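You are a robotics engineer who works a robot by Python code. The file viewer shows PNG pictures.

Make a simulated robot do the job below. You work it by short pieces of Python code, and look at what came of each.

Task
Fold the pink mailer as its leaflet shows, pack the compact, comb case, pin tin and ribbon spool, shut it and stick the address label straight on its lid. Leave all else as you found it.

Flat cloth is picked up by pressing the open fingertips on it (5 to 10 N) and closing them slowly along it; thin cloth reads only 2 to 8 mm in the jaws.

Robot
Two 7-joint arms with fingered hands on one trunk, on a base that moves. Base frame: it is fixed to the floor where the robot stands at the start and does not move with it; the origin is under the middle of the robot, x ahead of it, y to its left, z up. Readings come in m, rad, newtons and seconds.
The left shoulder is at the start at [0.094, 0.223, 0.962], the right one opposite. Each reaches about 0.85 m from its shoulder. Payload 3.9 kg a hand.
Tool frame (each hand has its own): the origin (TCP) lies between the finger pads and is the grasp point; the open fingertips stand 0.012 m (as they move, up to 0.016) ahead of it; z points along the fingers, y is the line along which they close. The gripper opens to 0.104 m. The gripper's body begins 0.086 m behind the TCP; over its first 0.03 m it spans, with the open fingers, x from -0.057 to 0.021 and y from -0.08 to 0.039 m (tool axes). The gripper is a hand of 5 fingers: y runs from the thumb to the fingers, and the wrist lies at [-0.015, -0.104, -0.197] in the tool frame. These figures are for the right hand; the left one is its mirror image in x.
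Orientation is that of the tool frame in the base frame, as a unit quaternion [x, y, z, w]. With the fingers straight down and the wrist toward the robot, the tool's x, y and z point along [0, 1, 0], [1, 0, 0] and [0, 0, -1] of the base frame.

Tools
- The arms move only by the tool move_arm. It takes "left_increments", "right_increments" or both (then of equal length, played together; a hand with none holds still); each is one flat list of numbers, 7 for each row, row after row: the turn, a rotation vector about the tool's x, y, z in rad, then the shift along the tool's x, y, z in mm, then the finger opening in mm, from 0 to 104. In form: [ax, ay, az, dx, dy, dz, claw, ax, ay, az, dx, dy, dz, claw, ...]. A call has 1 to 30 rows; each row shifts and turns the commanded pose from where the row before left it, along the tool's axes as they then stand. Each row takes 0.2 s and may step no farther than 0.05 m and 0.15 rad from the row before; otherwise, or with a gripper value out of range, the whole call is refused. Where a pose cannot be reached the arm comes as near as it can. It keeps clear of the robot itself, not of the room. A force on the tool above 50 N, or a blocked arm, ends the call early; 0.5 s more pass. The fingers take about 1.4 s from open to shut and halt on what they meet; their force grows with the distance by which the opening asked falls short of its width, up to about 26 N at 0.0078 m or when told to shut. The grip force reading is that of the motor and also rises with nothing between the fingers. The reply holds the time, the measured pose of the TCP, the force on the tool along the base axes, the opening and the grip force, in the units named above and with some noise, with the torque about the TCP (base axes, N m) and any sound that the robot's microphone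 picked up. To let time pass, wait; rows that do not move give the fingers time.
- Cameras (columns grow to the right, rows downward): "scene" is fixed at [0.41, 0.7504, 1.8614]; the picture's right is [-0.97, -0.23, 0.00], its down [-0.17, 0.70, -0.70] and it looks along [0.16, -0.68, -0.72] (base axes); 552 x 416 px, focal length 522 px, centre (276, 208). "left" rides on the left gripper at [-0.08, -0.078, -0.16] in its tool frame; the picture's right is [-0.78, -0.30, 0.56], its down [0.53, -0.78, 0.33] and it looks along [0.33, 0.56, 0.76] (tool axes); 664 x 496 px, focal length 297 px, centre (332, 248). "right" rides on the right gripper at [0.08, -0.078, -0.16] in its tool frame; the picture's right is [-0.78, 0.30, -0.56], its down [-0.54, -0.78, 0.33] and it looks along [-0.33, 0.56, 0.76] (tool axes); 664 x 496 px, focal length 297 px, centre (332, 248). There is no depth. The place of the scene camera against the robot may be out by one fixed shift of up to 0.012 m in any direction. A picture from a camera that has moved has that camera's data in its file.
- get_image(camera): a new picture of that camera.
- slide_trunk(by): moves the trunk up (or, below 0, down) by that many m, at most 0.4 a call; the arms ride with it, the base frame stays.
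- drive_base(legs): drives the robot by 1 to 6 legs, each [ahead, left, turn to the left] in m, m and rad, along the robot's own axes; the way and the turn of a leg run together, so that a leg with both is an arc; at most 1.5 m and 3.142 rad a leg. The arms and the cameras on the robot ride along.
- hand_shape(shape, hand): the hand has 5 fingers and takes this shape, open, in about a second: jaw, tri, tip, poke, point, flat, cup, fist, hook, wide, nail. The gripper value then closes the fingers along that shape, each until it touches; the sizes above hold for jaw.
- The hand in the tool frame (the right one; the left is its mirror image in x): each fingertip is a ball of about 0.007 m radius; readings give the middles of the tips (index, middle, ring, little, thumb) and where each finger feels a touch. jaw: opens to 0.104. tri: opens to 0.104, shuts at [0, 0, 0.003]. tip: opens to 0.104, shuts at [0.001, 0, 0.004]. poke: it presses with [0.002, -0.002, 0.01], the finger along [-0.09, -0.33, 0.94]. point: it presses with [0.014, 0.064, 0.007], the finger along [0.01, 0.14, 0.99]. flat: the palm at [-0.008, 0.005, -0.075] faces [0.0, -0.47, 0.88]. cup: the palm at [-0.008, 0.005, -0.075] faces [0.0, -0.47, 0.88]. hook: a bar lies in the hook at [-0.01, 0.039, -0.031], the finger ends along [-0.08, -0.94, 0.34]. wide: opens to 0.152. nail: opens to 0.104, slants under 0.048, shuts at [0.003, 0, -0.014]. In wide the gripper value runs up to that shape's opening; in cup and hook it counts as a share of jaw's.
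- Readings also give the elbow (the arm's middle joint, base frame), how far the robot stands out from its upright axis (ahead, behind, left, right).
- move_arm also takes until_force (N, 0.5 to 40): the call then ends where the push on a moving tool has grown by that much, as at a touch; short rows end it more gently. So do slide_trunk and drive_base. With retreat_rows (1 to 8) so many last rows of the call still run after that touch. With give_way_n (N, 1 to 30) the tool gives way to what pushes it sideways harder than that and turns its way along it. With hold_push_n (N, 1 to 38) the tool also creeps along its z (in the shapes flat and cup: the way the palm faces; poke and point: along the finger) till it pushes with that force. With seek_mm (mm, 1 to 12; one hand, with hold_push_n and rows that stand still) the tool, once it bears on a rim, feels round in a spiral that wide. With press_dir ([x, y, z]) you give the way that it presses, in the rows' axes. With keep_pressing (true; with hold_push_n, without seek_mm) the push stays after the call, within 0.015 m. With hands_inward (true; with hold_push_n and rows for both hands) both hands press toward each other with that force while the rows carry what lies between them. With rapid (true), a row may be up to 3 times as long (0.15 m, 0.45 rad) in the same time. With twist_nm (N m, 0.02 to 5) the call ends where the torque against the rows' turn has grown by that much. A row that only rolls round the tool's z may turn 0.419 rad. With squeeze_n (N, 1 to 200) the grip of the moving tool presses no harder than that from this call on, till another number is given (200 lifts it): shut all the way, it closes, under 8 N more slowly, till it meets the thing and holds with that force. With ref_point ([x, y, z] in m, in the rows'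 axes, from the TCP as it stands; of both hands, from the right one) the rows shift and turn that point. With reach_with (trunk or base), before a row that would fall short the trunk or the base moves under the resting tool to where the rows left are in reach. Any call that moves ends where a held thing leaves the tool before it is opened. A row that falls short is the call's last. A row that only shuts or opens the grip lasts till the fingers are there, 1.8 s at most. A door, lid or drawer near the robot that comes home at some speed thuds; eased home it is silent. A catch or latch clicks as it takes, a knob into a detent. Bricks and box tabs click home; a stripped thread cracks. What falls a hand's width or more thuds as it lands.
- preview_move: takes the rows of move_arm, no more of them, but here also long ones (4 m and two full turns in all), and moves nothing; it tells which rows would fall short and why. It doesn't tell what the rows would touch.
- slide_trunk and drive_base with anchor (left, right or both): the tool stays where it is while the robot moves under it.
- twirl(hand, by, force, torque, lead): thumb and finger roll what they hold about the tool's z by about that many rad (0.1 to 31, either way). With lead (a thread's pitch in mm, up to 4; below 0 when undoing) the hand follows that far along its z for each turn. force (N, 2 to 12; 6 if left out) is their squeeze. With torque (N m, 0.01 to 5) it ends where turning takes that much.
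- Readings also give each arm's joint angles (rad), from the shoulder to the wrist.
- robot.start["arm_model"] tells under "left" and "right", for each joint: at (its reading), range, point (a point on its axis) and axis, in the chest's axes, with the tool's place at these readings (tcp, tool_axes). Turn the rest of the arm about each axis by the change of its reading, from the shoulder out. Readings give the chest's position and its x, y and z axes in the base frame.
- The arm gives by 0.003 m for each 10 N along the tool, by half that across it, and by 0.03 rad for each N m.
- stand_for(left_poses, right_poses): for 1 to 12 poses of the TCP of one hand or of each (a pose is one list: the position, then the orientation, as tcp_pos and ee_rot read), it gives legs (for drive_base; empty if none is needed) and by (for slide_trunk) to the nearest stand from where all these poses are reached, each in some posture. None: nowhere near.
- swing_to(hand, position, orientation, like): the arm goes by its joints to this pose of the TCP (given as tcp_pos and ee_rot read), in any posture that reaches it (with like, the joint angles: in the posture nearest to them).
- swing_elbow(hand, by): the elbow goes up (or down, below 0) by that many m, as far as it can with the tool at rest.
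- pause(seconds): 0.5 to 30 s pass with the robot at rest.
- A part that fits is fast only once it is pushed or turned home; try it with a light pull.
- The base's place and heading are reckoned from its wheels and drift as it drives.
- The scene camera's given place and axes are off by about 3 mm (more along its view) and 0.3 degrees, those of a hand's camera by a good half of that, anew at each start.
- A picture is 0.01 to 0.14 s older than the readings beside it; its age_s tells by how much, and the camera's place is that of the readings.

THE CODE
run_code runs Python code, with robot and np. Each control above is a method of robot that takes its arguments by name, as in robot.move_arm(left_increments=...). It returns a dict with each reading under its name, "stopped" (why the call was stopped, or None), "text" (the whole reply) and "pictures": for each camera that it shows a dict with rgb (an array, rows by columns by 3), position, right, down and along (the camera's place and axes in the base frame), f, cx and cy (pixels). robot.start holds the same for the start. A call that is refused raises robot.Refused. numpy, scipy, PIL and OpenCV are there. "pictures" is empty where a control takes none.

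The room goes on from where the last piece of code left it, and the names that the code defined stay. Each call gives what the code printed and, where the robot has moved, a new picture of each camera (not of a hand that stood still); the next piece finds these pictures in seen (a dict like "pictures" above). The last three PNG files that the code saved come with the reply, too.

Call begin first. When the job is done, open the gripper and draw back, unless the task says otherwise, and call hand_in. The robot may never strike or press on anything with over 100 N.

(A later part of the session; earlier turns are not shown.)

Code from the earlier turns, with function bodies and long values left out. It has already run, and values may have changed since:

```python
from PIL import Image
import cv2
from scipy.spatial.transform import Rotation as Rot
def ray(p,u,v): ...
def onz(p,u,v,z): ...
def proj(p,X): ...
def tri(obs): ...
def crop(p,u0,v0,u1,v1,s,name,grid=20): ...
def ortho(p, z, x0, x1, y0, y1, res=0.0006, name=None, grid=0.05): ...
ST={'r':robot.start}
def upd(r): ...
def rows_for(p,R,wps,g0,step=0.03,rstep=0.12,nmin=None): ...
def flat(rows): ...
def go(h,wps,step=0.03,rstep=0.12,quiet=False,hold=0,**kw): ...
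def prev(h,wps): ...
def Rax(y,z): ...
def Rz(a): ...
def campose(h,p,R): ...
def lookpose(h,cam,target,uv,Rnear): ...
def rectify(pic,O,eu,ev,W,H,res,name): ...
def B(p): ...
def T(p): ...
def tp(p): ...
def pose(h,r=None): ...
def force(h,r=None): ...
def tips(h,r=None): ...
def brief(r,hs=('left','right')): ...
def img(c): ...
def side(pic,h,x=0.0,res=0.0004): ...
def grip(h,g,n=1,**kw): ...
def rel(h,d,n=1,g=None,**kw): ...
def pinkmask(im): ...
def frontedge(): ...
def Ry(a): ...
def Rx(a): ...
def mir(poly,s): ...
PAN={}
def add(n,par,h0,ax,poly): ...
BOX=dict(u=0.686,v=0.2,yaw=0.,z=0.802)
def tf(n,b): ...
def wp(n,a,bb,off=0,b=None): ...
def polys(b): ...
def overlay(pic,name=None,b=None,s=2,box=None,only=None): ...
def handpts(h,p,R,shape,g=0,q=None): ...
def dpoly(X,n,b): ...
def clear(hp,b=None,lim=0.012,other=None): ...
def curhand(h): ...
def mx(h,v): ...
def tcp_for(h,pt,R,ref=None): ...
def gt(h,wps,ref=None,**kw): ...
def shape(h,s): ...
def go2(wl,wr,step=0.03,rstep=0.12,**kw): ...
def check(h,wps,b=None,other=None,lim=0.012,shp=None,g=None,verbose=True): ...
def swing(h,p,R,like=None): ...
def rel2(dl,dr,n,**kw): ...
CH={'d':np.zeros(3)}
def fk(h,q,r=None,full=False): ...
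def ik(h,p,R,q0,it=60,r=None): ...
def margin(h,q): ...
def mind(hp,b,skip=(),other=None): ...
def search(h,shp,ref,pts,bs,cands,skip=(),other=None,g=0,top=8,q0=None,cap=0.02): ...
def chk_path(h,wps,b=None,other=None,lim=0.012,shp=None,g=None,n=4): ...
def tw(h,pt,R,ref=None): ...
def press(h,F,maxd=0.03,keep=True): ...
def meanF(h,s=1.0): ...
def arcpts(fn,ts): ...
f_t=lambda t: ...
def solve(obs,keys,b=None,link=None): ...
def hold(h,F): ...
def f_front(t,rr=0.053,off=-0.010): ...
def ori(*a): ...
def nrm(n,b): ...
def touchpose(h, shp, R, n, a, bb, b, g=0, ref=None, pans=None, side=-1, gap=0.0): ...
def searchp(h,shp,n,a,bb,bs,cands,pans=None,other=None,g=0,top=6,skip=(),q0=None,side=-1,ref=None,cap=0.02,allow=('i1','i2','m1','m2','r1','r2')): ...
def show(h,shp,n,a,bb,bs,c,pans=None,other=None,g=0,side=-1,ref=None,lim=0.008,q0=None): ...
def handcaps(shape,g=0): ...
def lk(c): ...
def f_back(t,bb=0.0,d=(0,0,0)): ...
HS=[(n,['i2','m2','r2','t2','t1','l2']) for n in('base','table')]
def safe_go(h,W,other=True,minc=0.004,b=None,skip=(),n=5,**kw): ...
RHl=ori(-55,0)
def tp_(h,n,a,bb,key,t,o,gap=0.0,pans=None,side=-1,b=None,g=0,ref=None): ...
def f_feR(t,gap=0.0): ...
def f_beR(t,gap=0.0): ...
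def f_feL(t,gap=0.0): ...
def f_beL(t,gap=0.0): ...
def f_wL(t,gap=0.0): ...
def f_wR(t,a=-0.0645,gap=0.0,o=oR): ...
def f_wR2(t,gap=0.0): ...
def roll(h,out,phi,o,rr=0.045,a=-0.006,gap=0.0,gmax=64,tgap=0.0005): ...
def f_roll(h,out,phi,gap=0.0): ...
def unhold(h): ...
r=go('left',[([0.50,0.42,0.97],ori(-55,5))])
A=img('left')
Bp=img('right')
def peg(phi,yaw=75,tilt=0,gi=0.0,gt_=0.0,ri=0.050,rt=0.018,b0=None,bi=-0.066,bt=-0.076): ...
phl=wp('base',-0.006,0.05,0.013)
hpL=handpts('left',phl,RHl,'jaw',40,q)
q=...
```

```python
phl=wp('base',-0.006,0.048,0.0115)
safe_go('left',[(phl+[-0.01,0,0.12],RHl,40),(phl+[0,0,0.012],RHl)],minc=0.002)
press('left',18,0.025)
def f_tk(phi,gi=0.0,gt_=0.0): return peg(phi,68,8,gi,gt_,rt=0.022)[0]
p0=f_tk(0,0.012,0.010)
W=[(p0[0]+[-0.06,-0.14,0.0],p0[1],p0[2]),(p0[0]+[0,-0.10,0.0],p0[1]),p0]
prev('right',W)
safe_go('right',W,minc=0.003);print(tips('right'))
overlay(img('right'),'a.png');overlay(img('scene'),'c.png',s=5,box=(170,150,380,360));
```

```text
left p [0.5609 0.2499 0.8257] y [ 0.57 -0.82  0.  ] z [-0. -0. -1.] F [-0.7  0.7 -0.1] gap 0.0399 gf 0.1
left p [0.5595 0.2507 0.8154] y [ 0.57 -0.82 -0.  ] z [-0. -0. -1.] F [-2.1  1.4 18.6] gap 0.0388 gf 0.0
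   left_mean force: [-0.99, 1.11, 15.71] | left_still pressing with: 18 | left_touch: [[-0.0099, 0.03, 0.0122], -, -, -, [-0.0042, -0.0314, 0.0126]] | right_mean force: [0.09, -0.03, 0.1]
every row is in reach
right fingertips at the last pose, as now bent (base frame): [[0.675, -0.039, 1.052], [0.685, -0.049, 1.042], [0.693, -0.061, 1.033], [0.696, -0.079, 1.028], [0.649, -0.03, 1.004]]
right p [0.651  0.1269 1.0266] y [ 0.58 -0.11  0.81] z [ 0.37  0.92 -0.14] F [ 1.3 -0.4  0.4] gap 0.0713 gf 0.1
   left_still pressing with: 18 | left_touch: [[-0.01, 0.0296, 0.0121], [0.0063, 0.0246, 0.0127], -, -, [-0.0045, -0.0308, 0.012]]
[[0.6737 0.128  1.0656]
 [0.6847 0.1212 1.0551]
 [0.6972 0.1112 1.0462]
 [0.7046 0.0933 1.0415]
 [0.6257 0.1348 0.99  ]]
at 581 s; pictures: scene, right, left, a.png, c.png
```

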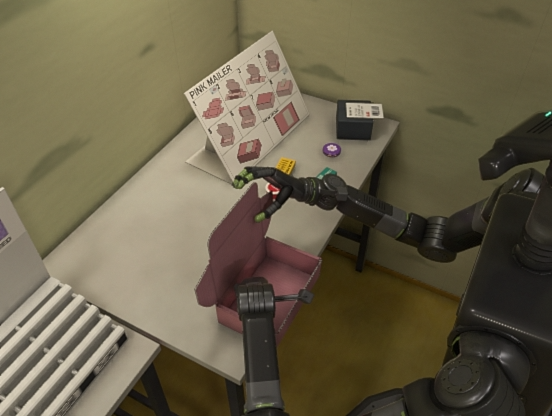

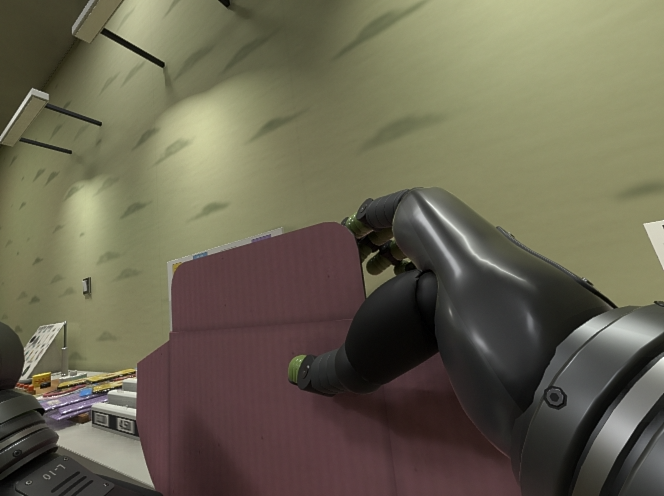

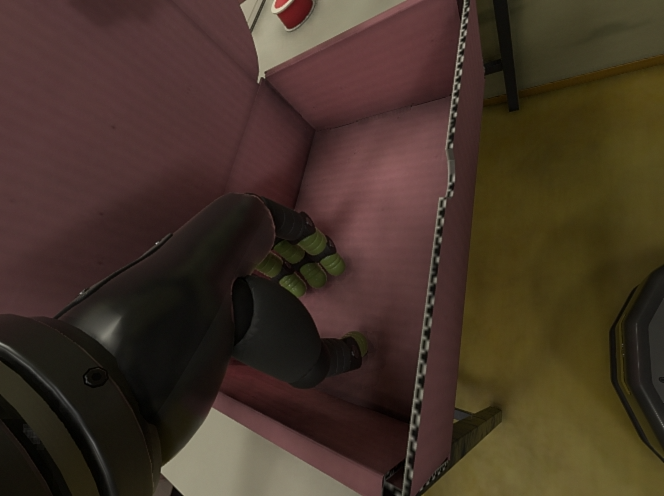

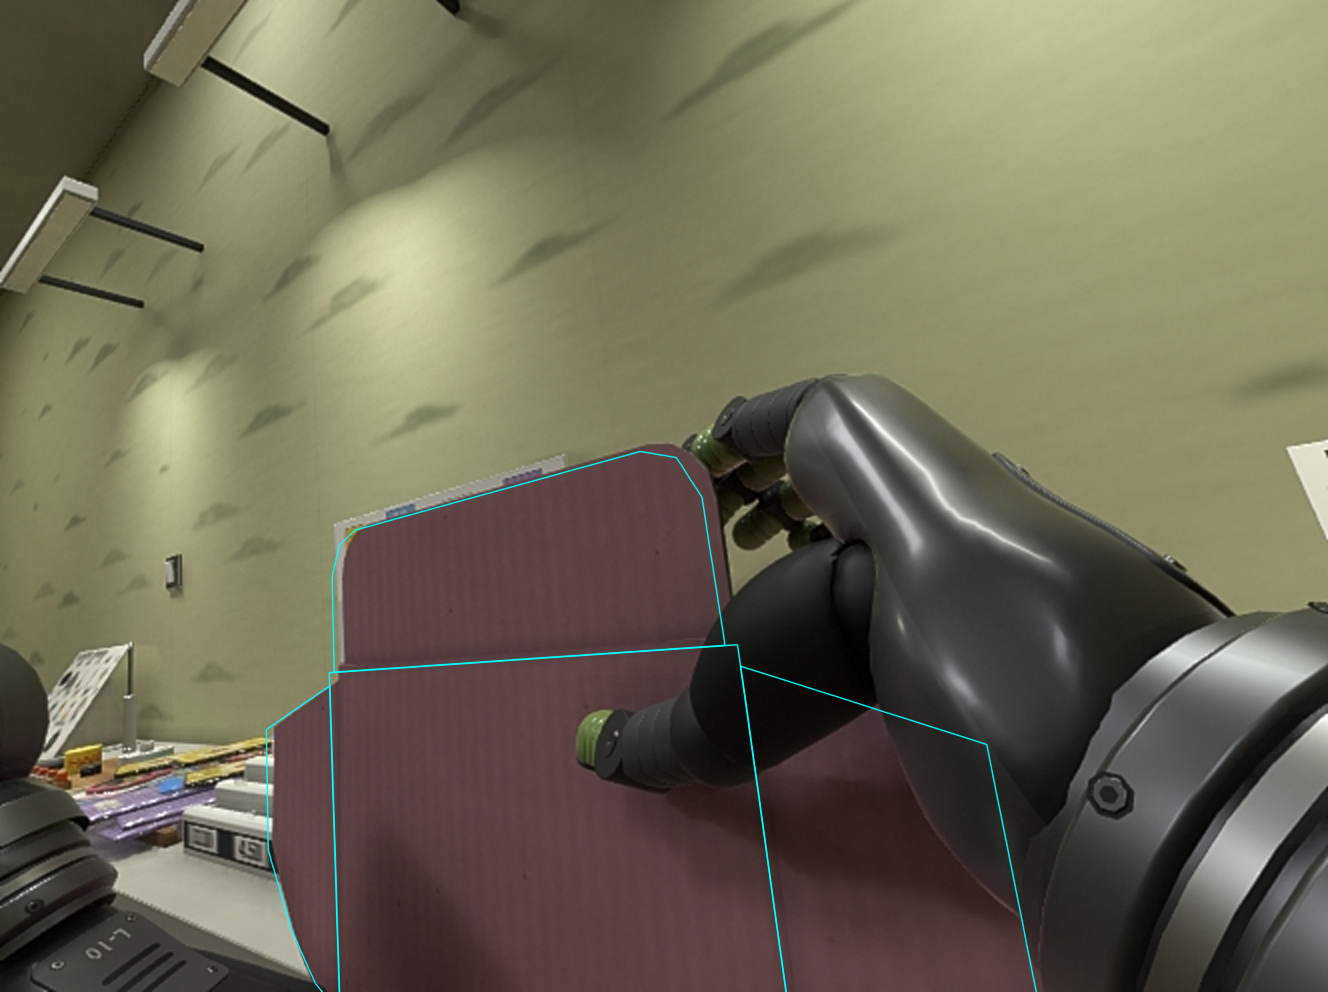

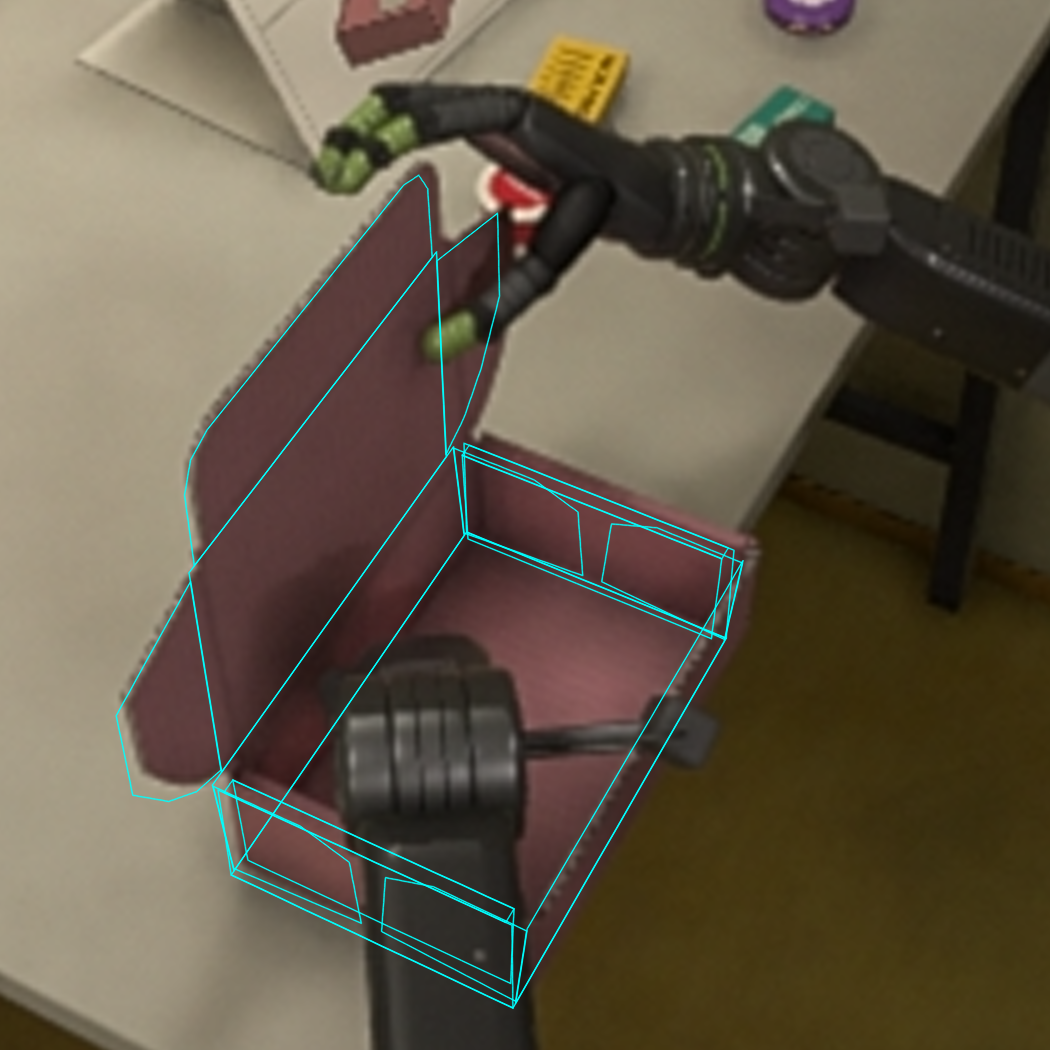

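```python
import inspect
print(BOX); print(pose('right')); print(pose('left'))
```

```text
{'u': 0.5645, 'v': 0.2012, 'yaw': 0.3, 'z': 0.802, 'back': 86, 'front': 85, 'lid': 3.5, 'feR': 90, 'beR': 90, 'feL': 90, 'beL': 90, 'outL': 90, 'outR': 90, 'ridR': 90, 'inR': 90, 'ridL': 90, 'inL': 90}
(array([0.651 , 0.1269, 1.0266]), Rotation.from_matrix(array([[-0.7261,  0.5788,  0.3711],
                            [ 0.3799, -0.1122,  0.9182],
                            [ 0.5731,  0.8077, -0.1384]])))
(array([0.5589, 0.2503, 0.8145]), Rotation.from_matrix(array([[ 0.8201,  0.5722, -0.0001],
                            [ 0.5722, -0.8201, -0.0045],
                            [-0.0027,  0.0036, -1.    ]])))
at 581 s; pictures: none, as the robot has not moved
```

```python
W=[f_tk(phi) for phi in (0,10,20,30,40,50)]
for w in W: print(w[0].round(4),round(w[2],1))
r=go('right',W,step=0.005,rstep=0.05,hold=2)
print(force('left'))
```

```text
[0.6496 0.1262 1.0272] 63.3
[0.6446 0.1262 1.0286] 61.9
[0.6395 0.1262 1.0288] 60.1
[0.6345 0.1262 1.028 ] 57.6
[0.6299 0.1263 1.0261] 54.5
[0.6259 0.1264 1.0235] 51.2
right p [0.6241 0.1255 1.0263] y [-0.26  0.24  0.94] z [ 0.37  0.92 -0.14] F [-2.3 -2.2  5.7] gap 0.0496 gf 0.5
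   left_mean force: [-1.66, 3.08, 18.99] | left_still pressing with: 18 | left_touch: [[-0.0087, 0.0239, 0.012], -, -, -, [-0.0041, -0.0314, 0.0107]] | right_mean force: [-2.68, -1.4, 5.01] | right_touch: [[0.011, 0.0394, -0.0189], -, -, -, [-0.0001, -0.0276, 0.0105]]
[-1.7094  1.8325 18.6   ]
at 586 s; pictures: scene, right
```

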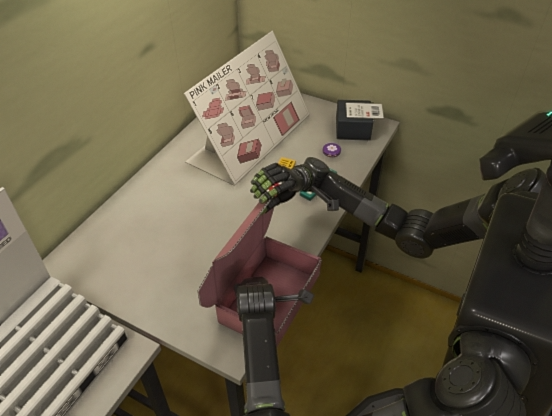

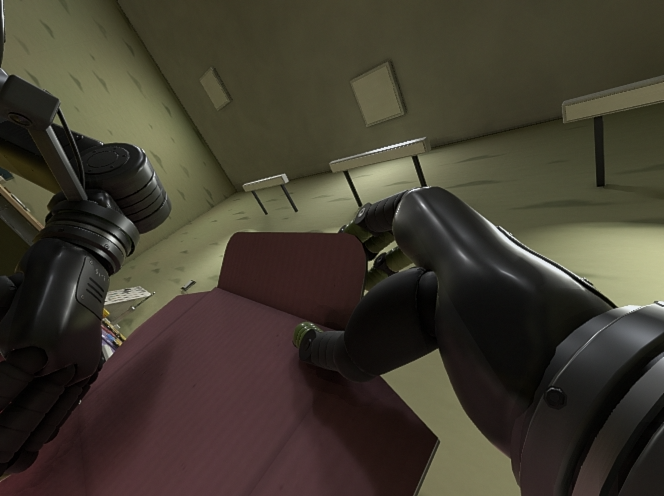

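```python
b=dict(BOX);b['tuck']=50
overlay(tp(seen['right']),'o1.png',b,s=2,only=['lid','tuck','flR','flL'])
W=[f_tk(phi) for phi in (60,70,80)]
for w in W: print(w[0].round(4),round(w[2],1))
r=go('right',W,step=0.005,rstep=0.05,hold=2)
b['tuck']=80
overlay(img('right'),'o2.png',b,s=2,only=['lid','tuck','flR','flL'])
```

```text
[0.6229 0.1264 1.0208] 48.4
[0.6204 0.1265 1.0176] 45.3
[0.6184 0.1267 1.0141] 42.0
right p [0.6215 0.1292 1.0157] y [-0.57  0.35  0.75] z [ 0.38  0.92 -0.14] F [-2.2  0.1  6.1] gap 0.042 gf 0.2
   left_mean force: [-0.52, 1.53, 18.27] | left_still pressing with: 18 | left_touch: [[-0.0089, 0.0258, 0.0123], -, -, -, [-0.0042, -0.0307, 0.0106]] | right_mean force: [-2.33, 0.8, 5.89] | right_touch: [[0.0106, 0.0232, 0.0035], -, -, -, [-0.0055, -0.0353, 0.0035]]
at 589 s; pictures: scene, right, o1.png, o2.png
```

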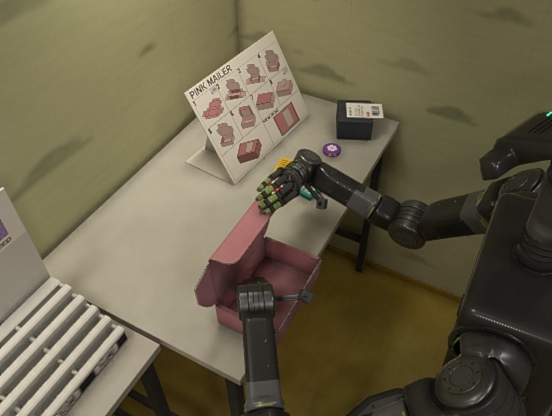

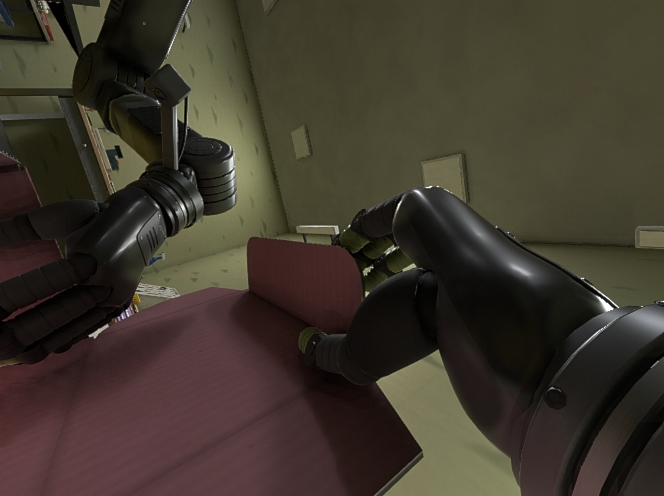

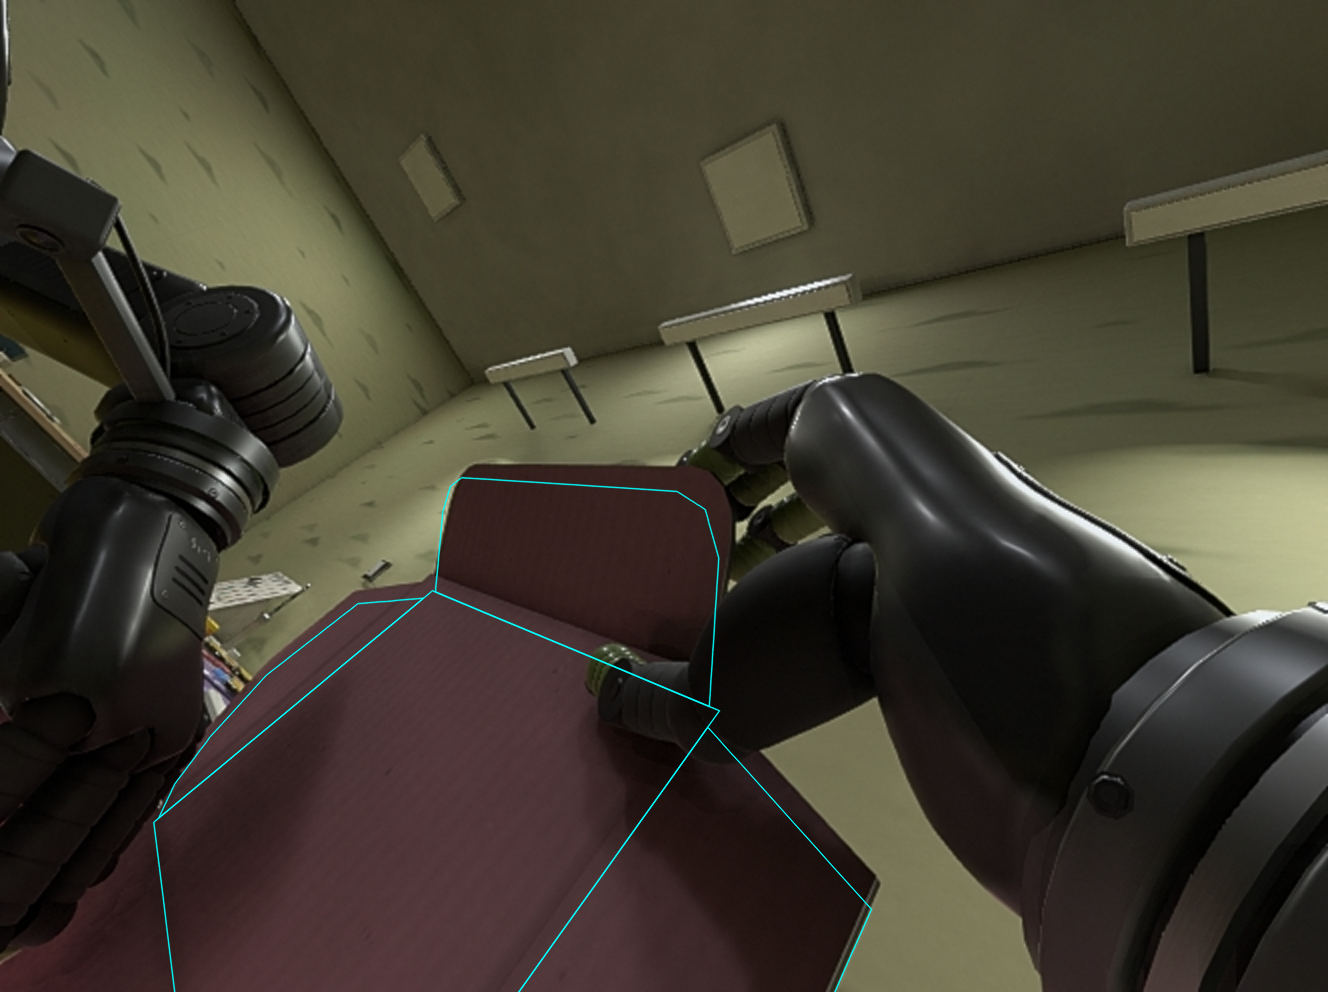

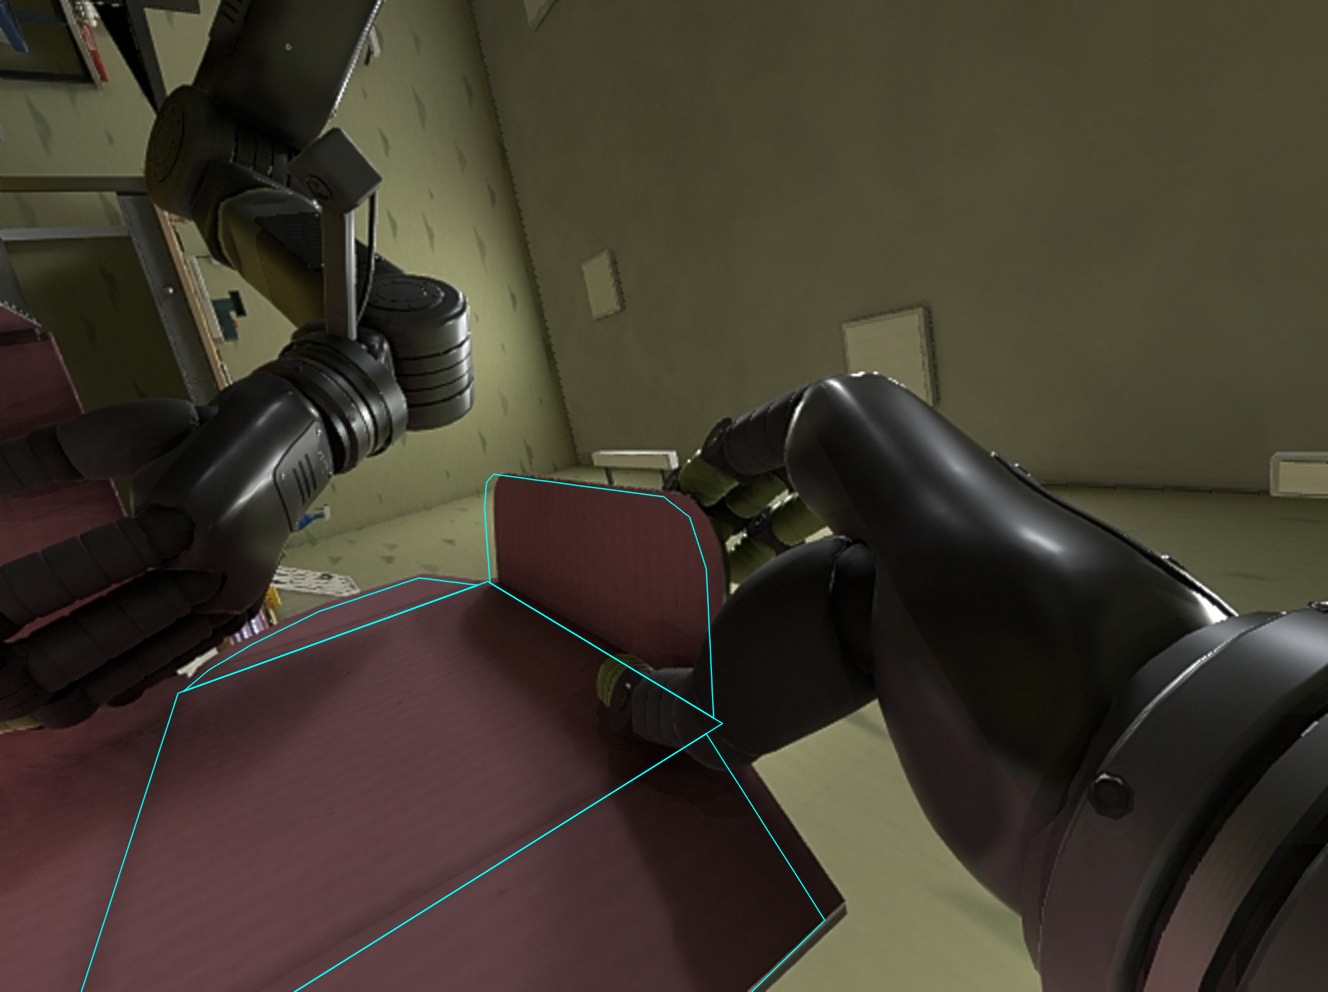

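```python
W=[f_tk(phi) for phi in (90,97,103)]
for w in W: print(w[0].round(4),round(w[2],1))
r=go('right',W,step=0.005,rstep=0.05,hold=3)
b['tuck']=103
overlay(img('right'),'o2.png',b,s=2,only=['lid','tuck','flR','flL'])
```

```text
[0.6169 0.1268 1.0103] 38.4
[0.6163 0.1269 1.0076] 35.8
[0.6159 0.127  1.0051] 33.5
right p [0.6141 0.1275 1.0046] y [-0.77  0.38  0.51] z [ 0.37  0.92 -0.13] F [-1.6  2.4  4.4] gap 0.0336 gf 0.0
   left_mean force: [-0.83, 1.51, 18.62] | left_still pressing with: 18 | left_touch: [[-0.0089, 0.0267, 0.0115], -, -, -, [-0.0035, -0.0314, 0.0113]] | right_mean force: [-1.06, 2.59, 3.97] | right_touch: [[0.0099, 0.0202, 0.005], -, -, -, [-0.0061, -0.0324, 0.0048]]
at 591 s; pictures: scene, right, o2.png
```

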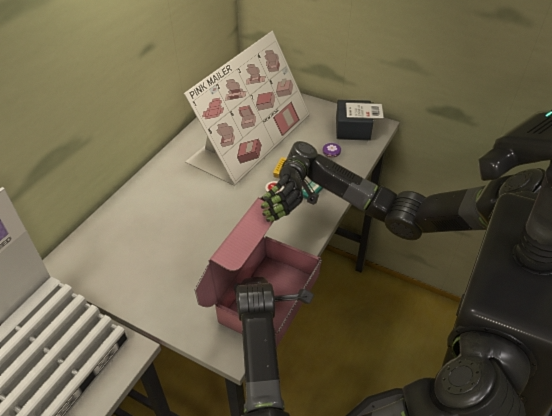

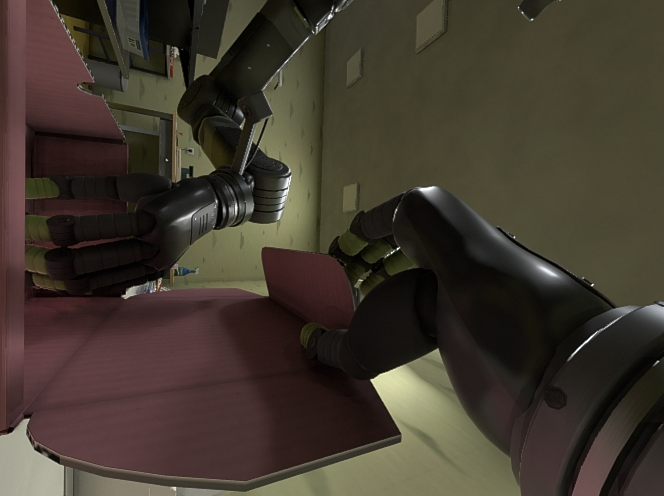

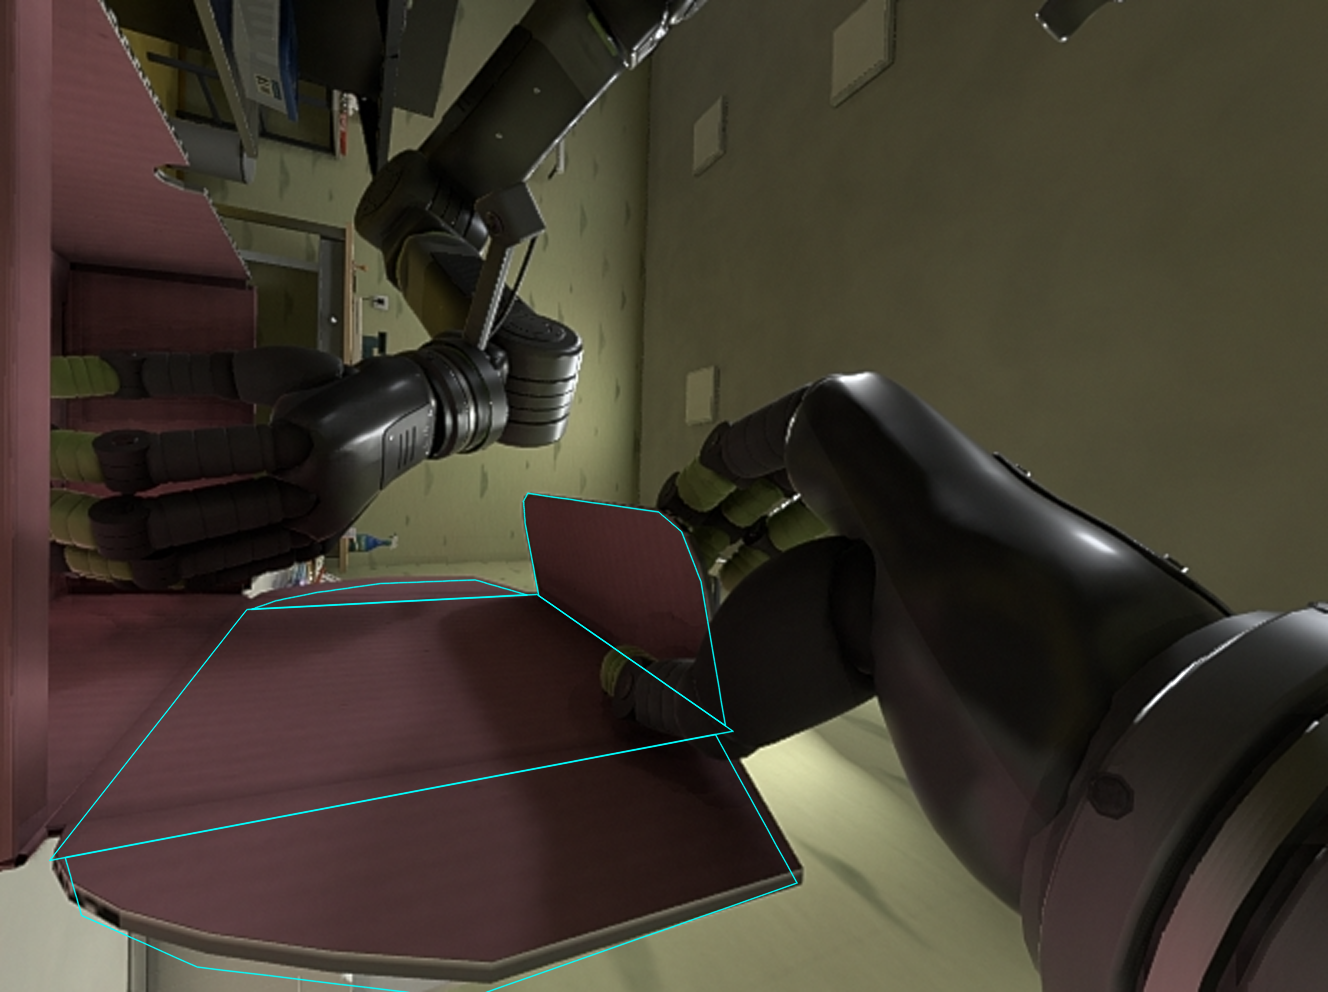

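```python
W=[f_tk(phi) for phi in (90,75,60)]+[f_tk(55,0.006,0.006)]
r=go('right',W,step=0.008,rstep=0.08,hold=2)
p,R=pose('right')
r=go('right',[(p-R.apply([0,0,1])*0.07+np.array([0,0,0.005]),R)],step=0.012,hold=2)
b['tuck']=68
pr=img('right')
overlay(pr,'o2.png',b,s=2,only=['lid','tuck','flR','flL'])
```

```text
right p [0.6232 0.1251 1.0206] y [-0.17  0.22  0.96] z [ 0.37  0.92 -0.15] F [ 0.4  0.3 -0.2] gap 0.0504 gf 0.1
   left_mean force: [-1.08, 2.88, 18.91] | left_still pressing with: 18 | left_touch: [[-0.0094, 0.0262, 0.0111], [0.0062, 0.0246, 0.0106], -, -, [-0.0031, -0.0308, 0.0114]] | right_mean force: [0.55, -0.32, -0.3]
right p [0.598  0.0597 1.0359] y [-0.17  0.21  0.96] z [ 0.37  0.92 -0.14] F [-0.4  0.8 -1.2] gap 0.0504 gf 0.0
   left_mean force: [-1.43, 2.71, 19.0] | left_still pressing with: 18 | left_touch: [[-0.0096, 0.026, 0.0113], [0.0064, 0.0248, 0.0109], -, -, [-0.0039, -0.0311, 0.011]] | right_mean force: [-0.22, 0.14, 0.13]
at 596 s; pictures: scene, right, o2.png
```

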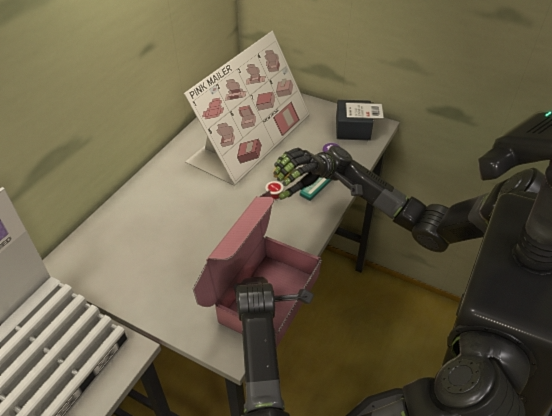

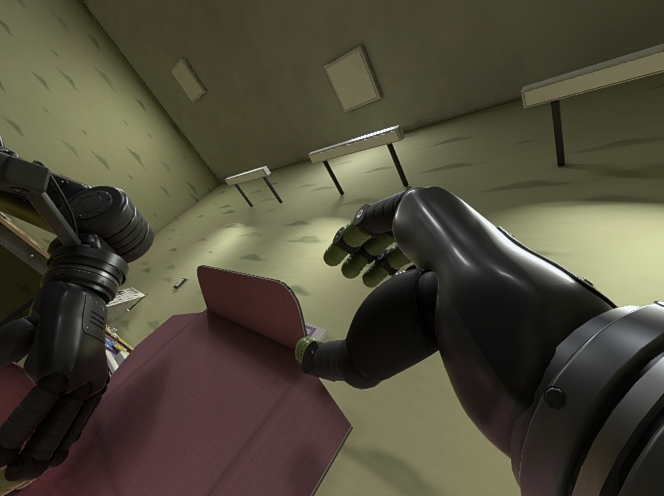

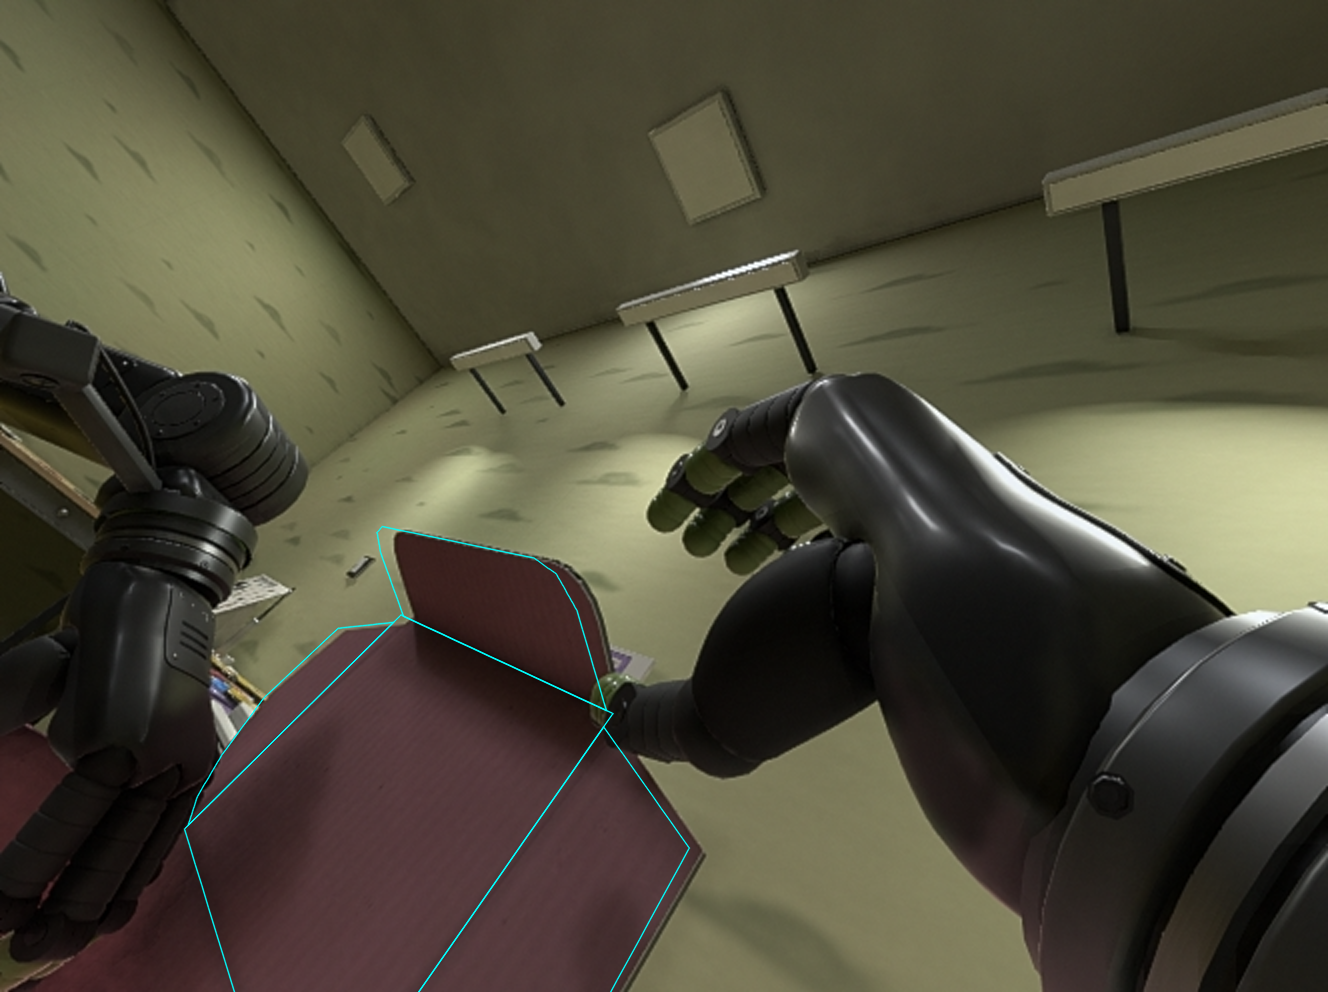

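```python
BOX['tuck']=66
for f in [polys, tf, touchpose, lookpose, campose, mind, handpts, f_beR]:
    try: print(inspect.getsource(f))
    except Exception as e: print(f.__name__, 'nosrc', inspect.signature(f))
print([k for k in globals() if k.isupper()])
print(ST['r']['right_joint angles'])
```

```text
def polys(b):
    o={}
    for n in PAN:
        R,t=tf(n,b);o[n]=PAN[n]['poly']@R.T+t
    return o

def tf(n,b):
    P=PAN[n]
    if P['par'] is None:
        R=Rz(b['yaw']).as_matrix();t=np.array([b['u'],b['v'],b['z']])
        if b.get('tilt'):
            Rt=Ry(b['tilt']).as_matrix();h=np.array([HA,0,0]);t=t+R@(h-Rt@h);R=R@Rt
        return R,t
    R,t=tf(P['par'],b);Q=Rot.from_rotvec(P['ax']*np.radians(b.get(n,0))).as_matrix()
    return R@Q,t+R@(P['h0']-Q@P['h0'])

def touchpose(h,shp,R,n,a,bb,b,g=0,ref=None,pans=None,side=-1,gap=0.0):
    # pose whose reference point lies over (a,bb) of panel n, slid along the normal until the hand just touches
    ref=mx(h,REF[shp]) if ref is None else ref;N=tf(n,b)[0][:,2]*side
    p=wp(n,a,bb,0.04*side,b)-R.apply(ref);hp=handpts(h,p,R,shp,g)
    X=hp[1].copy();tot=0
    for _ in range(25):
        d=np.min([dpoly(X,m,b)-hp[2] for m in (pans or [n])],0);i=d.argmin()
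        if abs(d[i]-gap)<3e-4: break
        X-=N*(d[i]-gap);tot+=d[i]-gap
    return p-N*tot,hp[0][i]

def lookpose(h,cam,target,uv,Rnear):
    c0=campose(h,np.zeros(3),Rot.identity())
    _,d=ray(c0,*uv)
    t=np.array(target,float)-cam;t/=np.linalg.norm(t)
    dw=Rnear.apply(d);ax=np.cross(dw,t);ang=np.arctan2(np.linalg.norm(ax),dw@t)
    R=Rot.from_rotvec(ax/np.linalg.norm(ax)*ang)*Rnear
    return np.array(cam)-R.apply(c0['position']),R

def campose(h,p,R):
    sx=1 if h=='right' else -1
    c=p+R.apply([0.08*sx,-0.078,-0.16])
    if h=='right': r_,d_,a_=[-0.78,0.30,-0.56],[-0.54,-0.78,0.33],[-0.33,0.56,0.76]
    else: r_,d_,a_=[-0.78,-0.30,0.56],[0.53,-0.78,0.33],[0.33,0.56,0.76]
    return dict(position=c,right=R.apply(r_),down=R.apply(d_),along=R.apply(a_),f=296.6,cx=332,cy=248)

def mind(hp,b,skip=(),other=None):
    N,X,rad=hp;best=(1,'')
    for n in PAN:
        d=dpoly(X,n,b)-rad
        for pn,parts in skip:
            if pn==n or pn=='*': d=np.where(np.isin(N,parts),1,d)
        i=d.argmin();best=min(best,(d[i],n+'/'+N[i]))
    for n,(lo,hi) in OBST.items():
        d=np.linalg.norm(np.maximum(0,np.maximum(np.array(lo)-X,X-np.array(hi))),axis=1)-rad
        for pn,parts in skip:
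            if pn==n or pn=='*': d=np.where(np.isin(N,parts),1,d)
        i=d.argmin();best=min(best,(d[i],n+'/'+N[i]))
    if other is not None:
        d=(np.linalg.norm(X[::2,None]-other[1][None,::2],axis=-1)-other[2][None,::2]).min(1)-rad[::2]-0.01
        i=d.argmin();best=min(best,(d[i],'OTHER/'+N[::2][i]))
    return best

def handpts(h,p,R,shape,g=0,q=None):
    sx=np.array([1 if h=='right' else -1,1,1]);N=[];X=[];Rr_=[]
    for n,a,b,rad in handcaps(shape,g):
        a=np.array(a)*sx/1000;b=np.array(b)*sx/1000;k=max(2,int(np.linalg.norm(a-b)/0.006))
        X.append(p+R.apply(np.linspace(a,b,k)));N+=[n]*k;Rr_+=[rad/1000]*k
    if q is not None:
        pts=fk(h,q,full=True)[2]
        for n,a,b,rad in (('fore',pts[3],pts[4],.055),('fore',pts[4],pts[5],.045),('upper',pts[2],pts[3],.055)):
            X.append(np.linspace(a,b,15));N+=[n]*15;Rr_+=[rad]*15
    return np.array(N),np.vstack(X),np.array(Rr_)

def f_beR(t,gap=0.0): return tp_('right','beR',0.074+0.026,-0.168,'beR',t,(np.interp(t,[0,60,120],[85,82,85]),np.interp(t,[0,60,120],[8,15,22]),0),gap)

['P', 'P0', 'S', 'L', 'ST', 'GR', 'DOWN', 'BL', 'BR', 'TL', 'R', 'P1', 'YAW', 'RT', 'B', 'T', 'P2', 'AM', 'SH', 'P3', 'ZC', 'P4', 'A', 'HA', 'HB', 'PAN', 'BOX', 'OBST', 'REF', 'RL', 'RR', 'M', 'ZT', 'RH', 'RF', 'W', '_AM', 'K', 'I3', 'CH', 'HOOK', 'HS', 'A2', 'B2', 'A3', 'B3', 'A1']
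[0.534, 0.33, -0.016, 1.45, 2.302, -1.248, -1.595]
at 596 s; pictures: none, as the robot has not moved
```

```python
print(PAN['flR'],PAN['lid'],PAN['tuck'])
p,R=pose('right')
p1,R1=f_tk(95)[:2]
p1=p1+np.array([-0.07,-0.12,0.03])
safe_go('right',[(p+np.array([-0.02,-0.04,0.0]),R),(p1,R1)],step=0.02,hold=2,minc=0.002)
pr=img('right');overlay(pr,'o2.png',BOX,s=2,only=['lid','tuck','flR','flL','back','outR','ridR'])
```

```text
{'par': 'lid', 'h0': array([ 0.   , -0.105,  0.   ]), 'ax': array([-1.,  0.,  0.]), 'poly': array([[ 0.144, -0.105,  0.   ],
       [ 0.28 , -0.105,  0.   ],
       [ 0.26 , -0.164,  0.   ],
       [ 0.203, -0.164,  0.   ],
       [ 0.17 , -0.143,  0.   ],
       [ 0.152, -0.124,  0.   ]])} {'par': 'back', 'h0': array([0.142, 0.   , 0.   ]), 'ax': array([ 0., -1.,  0.]), 'poly': array([[ 0.142, -0.105,  0.   ],
       [ 0.142,  0.105,  0.   ],
       [ 0.286,  0.105,  0.   ],
       [ 0.286, -0.105,  0.   ]])} {'par': 'lid', 'h0': array([0.286, 0.   , 0.   ]), 'ax': array([ 0., -1.,  0.]), 'poly': array([[ 0.286, -0.101,  0.   ],
       [ 0.286,  0.101,  0.   ],
       [ 0.33 ,  0.1  ,  0.   ],
       [ 0.344,  0.093,  0.   ],
       [ 0.349,  0.08 ,  0.   ],
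       [ 0.349, -0.08 ,  0.   ],
       [ 0.344, -0.093,  0.   ],
       [ 0.33 , -0.1  ,  0.   ]])}
right p [0.5449 0.0065 1.0382] y [-0.71  0.38  0.6 ] z [ 0.37  0.92 -0.14] F [-0.2  0.  -0.1] gap 0.0504 gf 0.1
   left_mean force: [-1.77, 2.6, 18.88] | left_still pressing with: 18 | left_touch: [[-0.0085, 0.0257, 0.0113], [0.0063, 0.0256, 0.0115], -, -, [-0.0036, -0.0302, 0.011]] | right_mean force: [-0.18, 0.03, -0.16]
at 598 s; pictures: scene, right, o2.png
```

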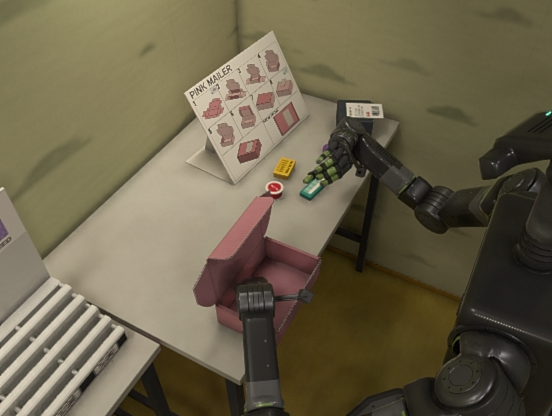

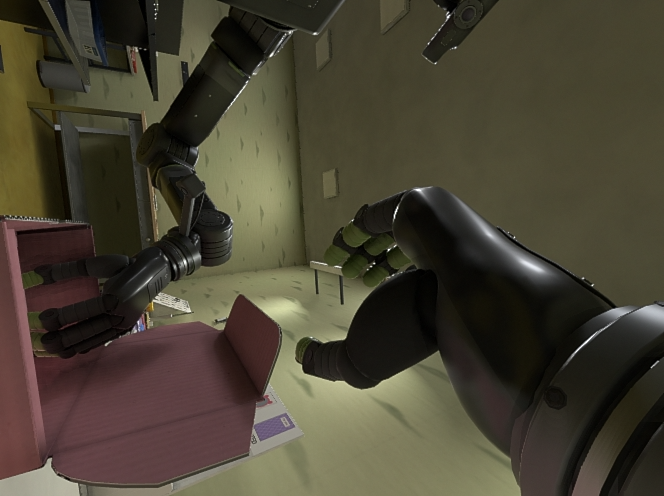

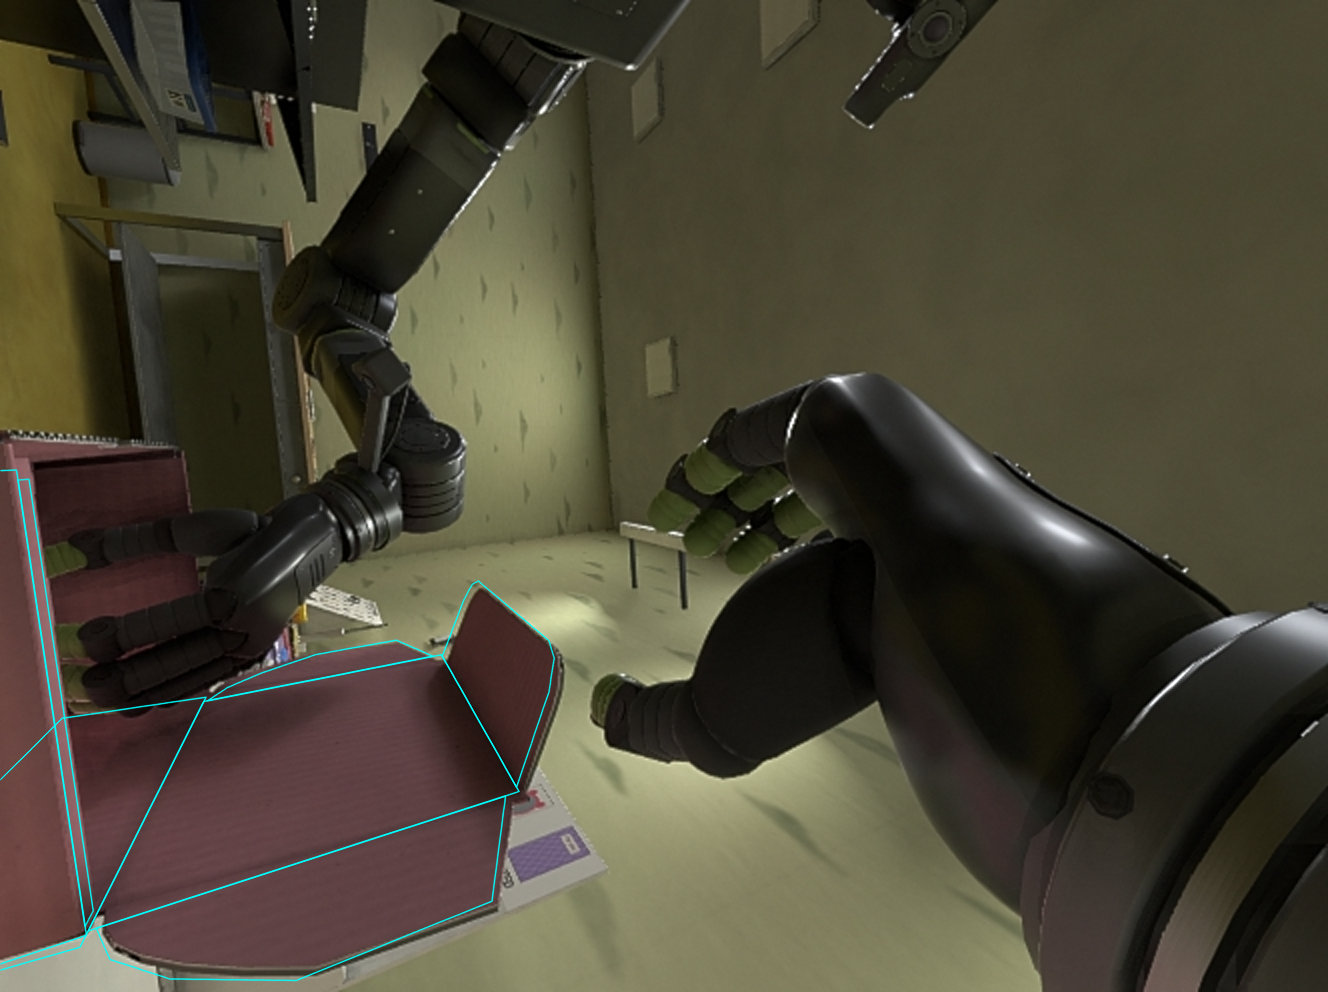

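```python
def panel_view(pic,n,a0,a1,b0,b1,res=0.0002,b=None,off=0.0,name='pv.png'):
    R,t=tf(n,b or BOX)
    aa=np.arange(a0,a1,res);bb=np.arange(b1,b0,-res)
    A_,B_=np.meshgrid(aa,bb);X=np.stack([A_,B_,np.full_like(A_,off)],-1).reshape(-1,3)@R.T+t
    uv=proj(pic,X).astype(np.float32).reshape(A_.shape+(2,))
    im=cv2.remap(pic['rgb'],uv[...,0],uv[...,1],cv2.INTER_CUBIC)
    im=np.clip((im/255.)**0.6*255,0,255).astype(np.uint8).copy()
    for a in np.arange(np.ceil(a0*100)/100,a1,0.01):
        x=int((a-a0)/res);cv2.line(im,(x,0),(x,8),(0,255,255),1);cv2.putText(im,'%d'%round(a*1000),(x-12,20),0,0.35,(0,255,255),1)
    for v in np.arange(np.ceil(b0*100)/100,b1,0.01):
        y=int((b1-v)/res);cv2.line(im,(0,y),(8,y),(0,255,255),1);cv2.putText(im,'%d'%round(v*1000),(10,y+4),0,0.35,(0,255,255),1)
    Image.fromarray(im).save(name);return im
b=dict(BOX);b['lid']=2
_=panel_view(pr,'lid',0.12,0.31,-0.18,-0.07,b=b,off=0.0015)
```

```text
at 598 s; pictures: pv.png
```

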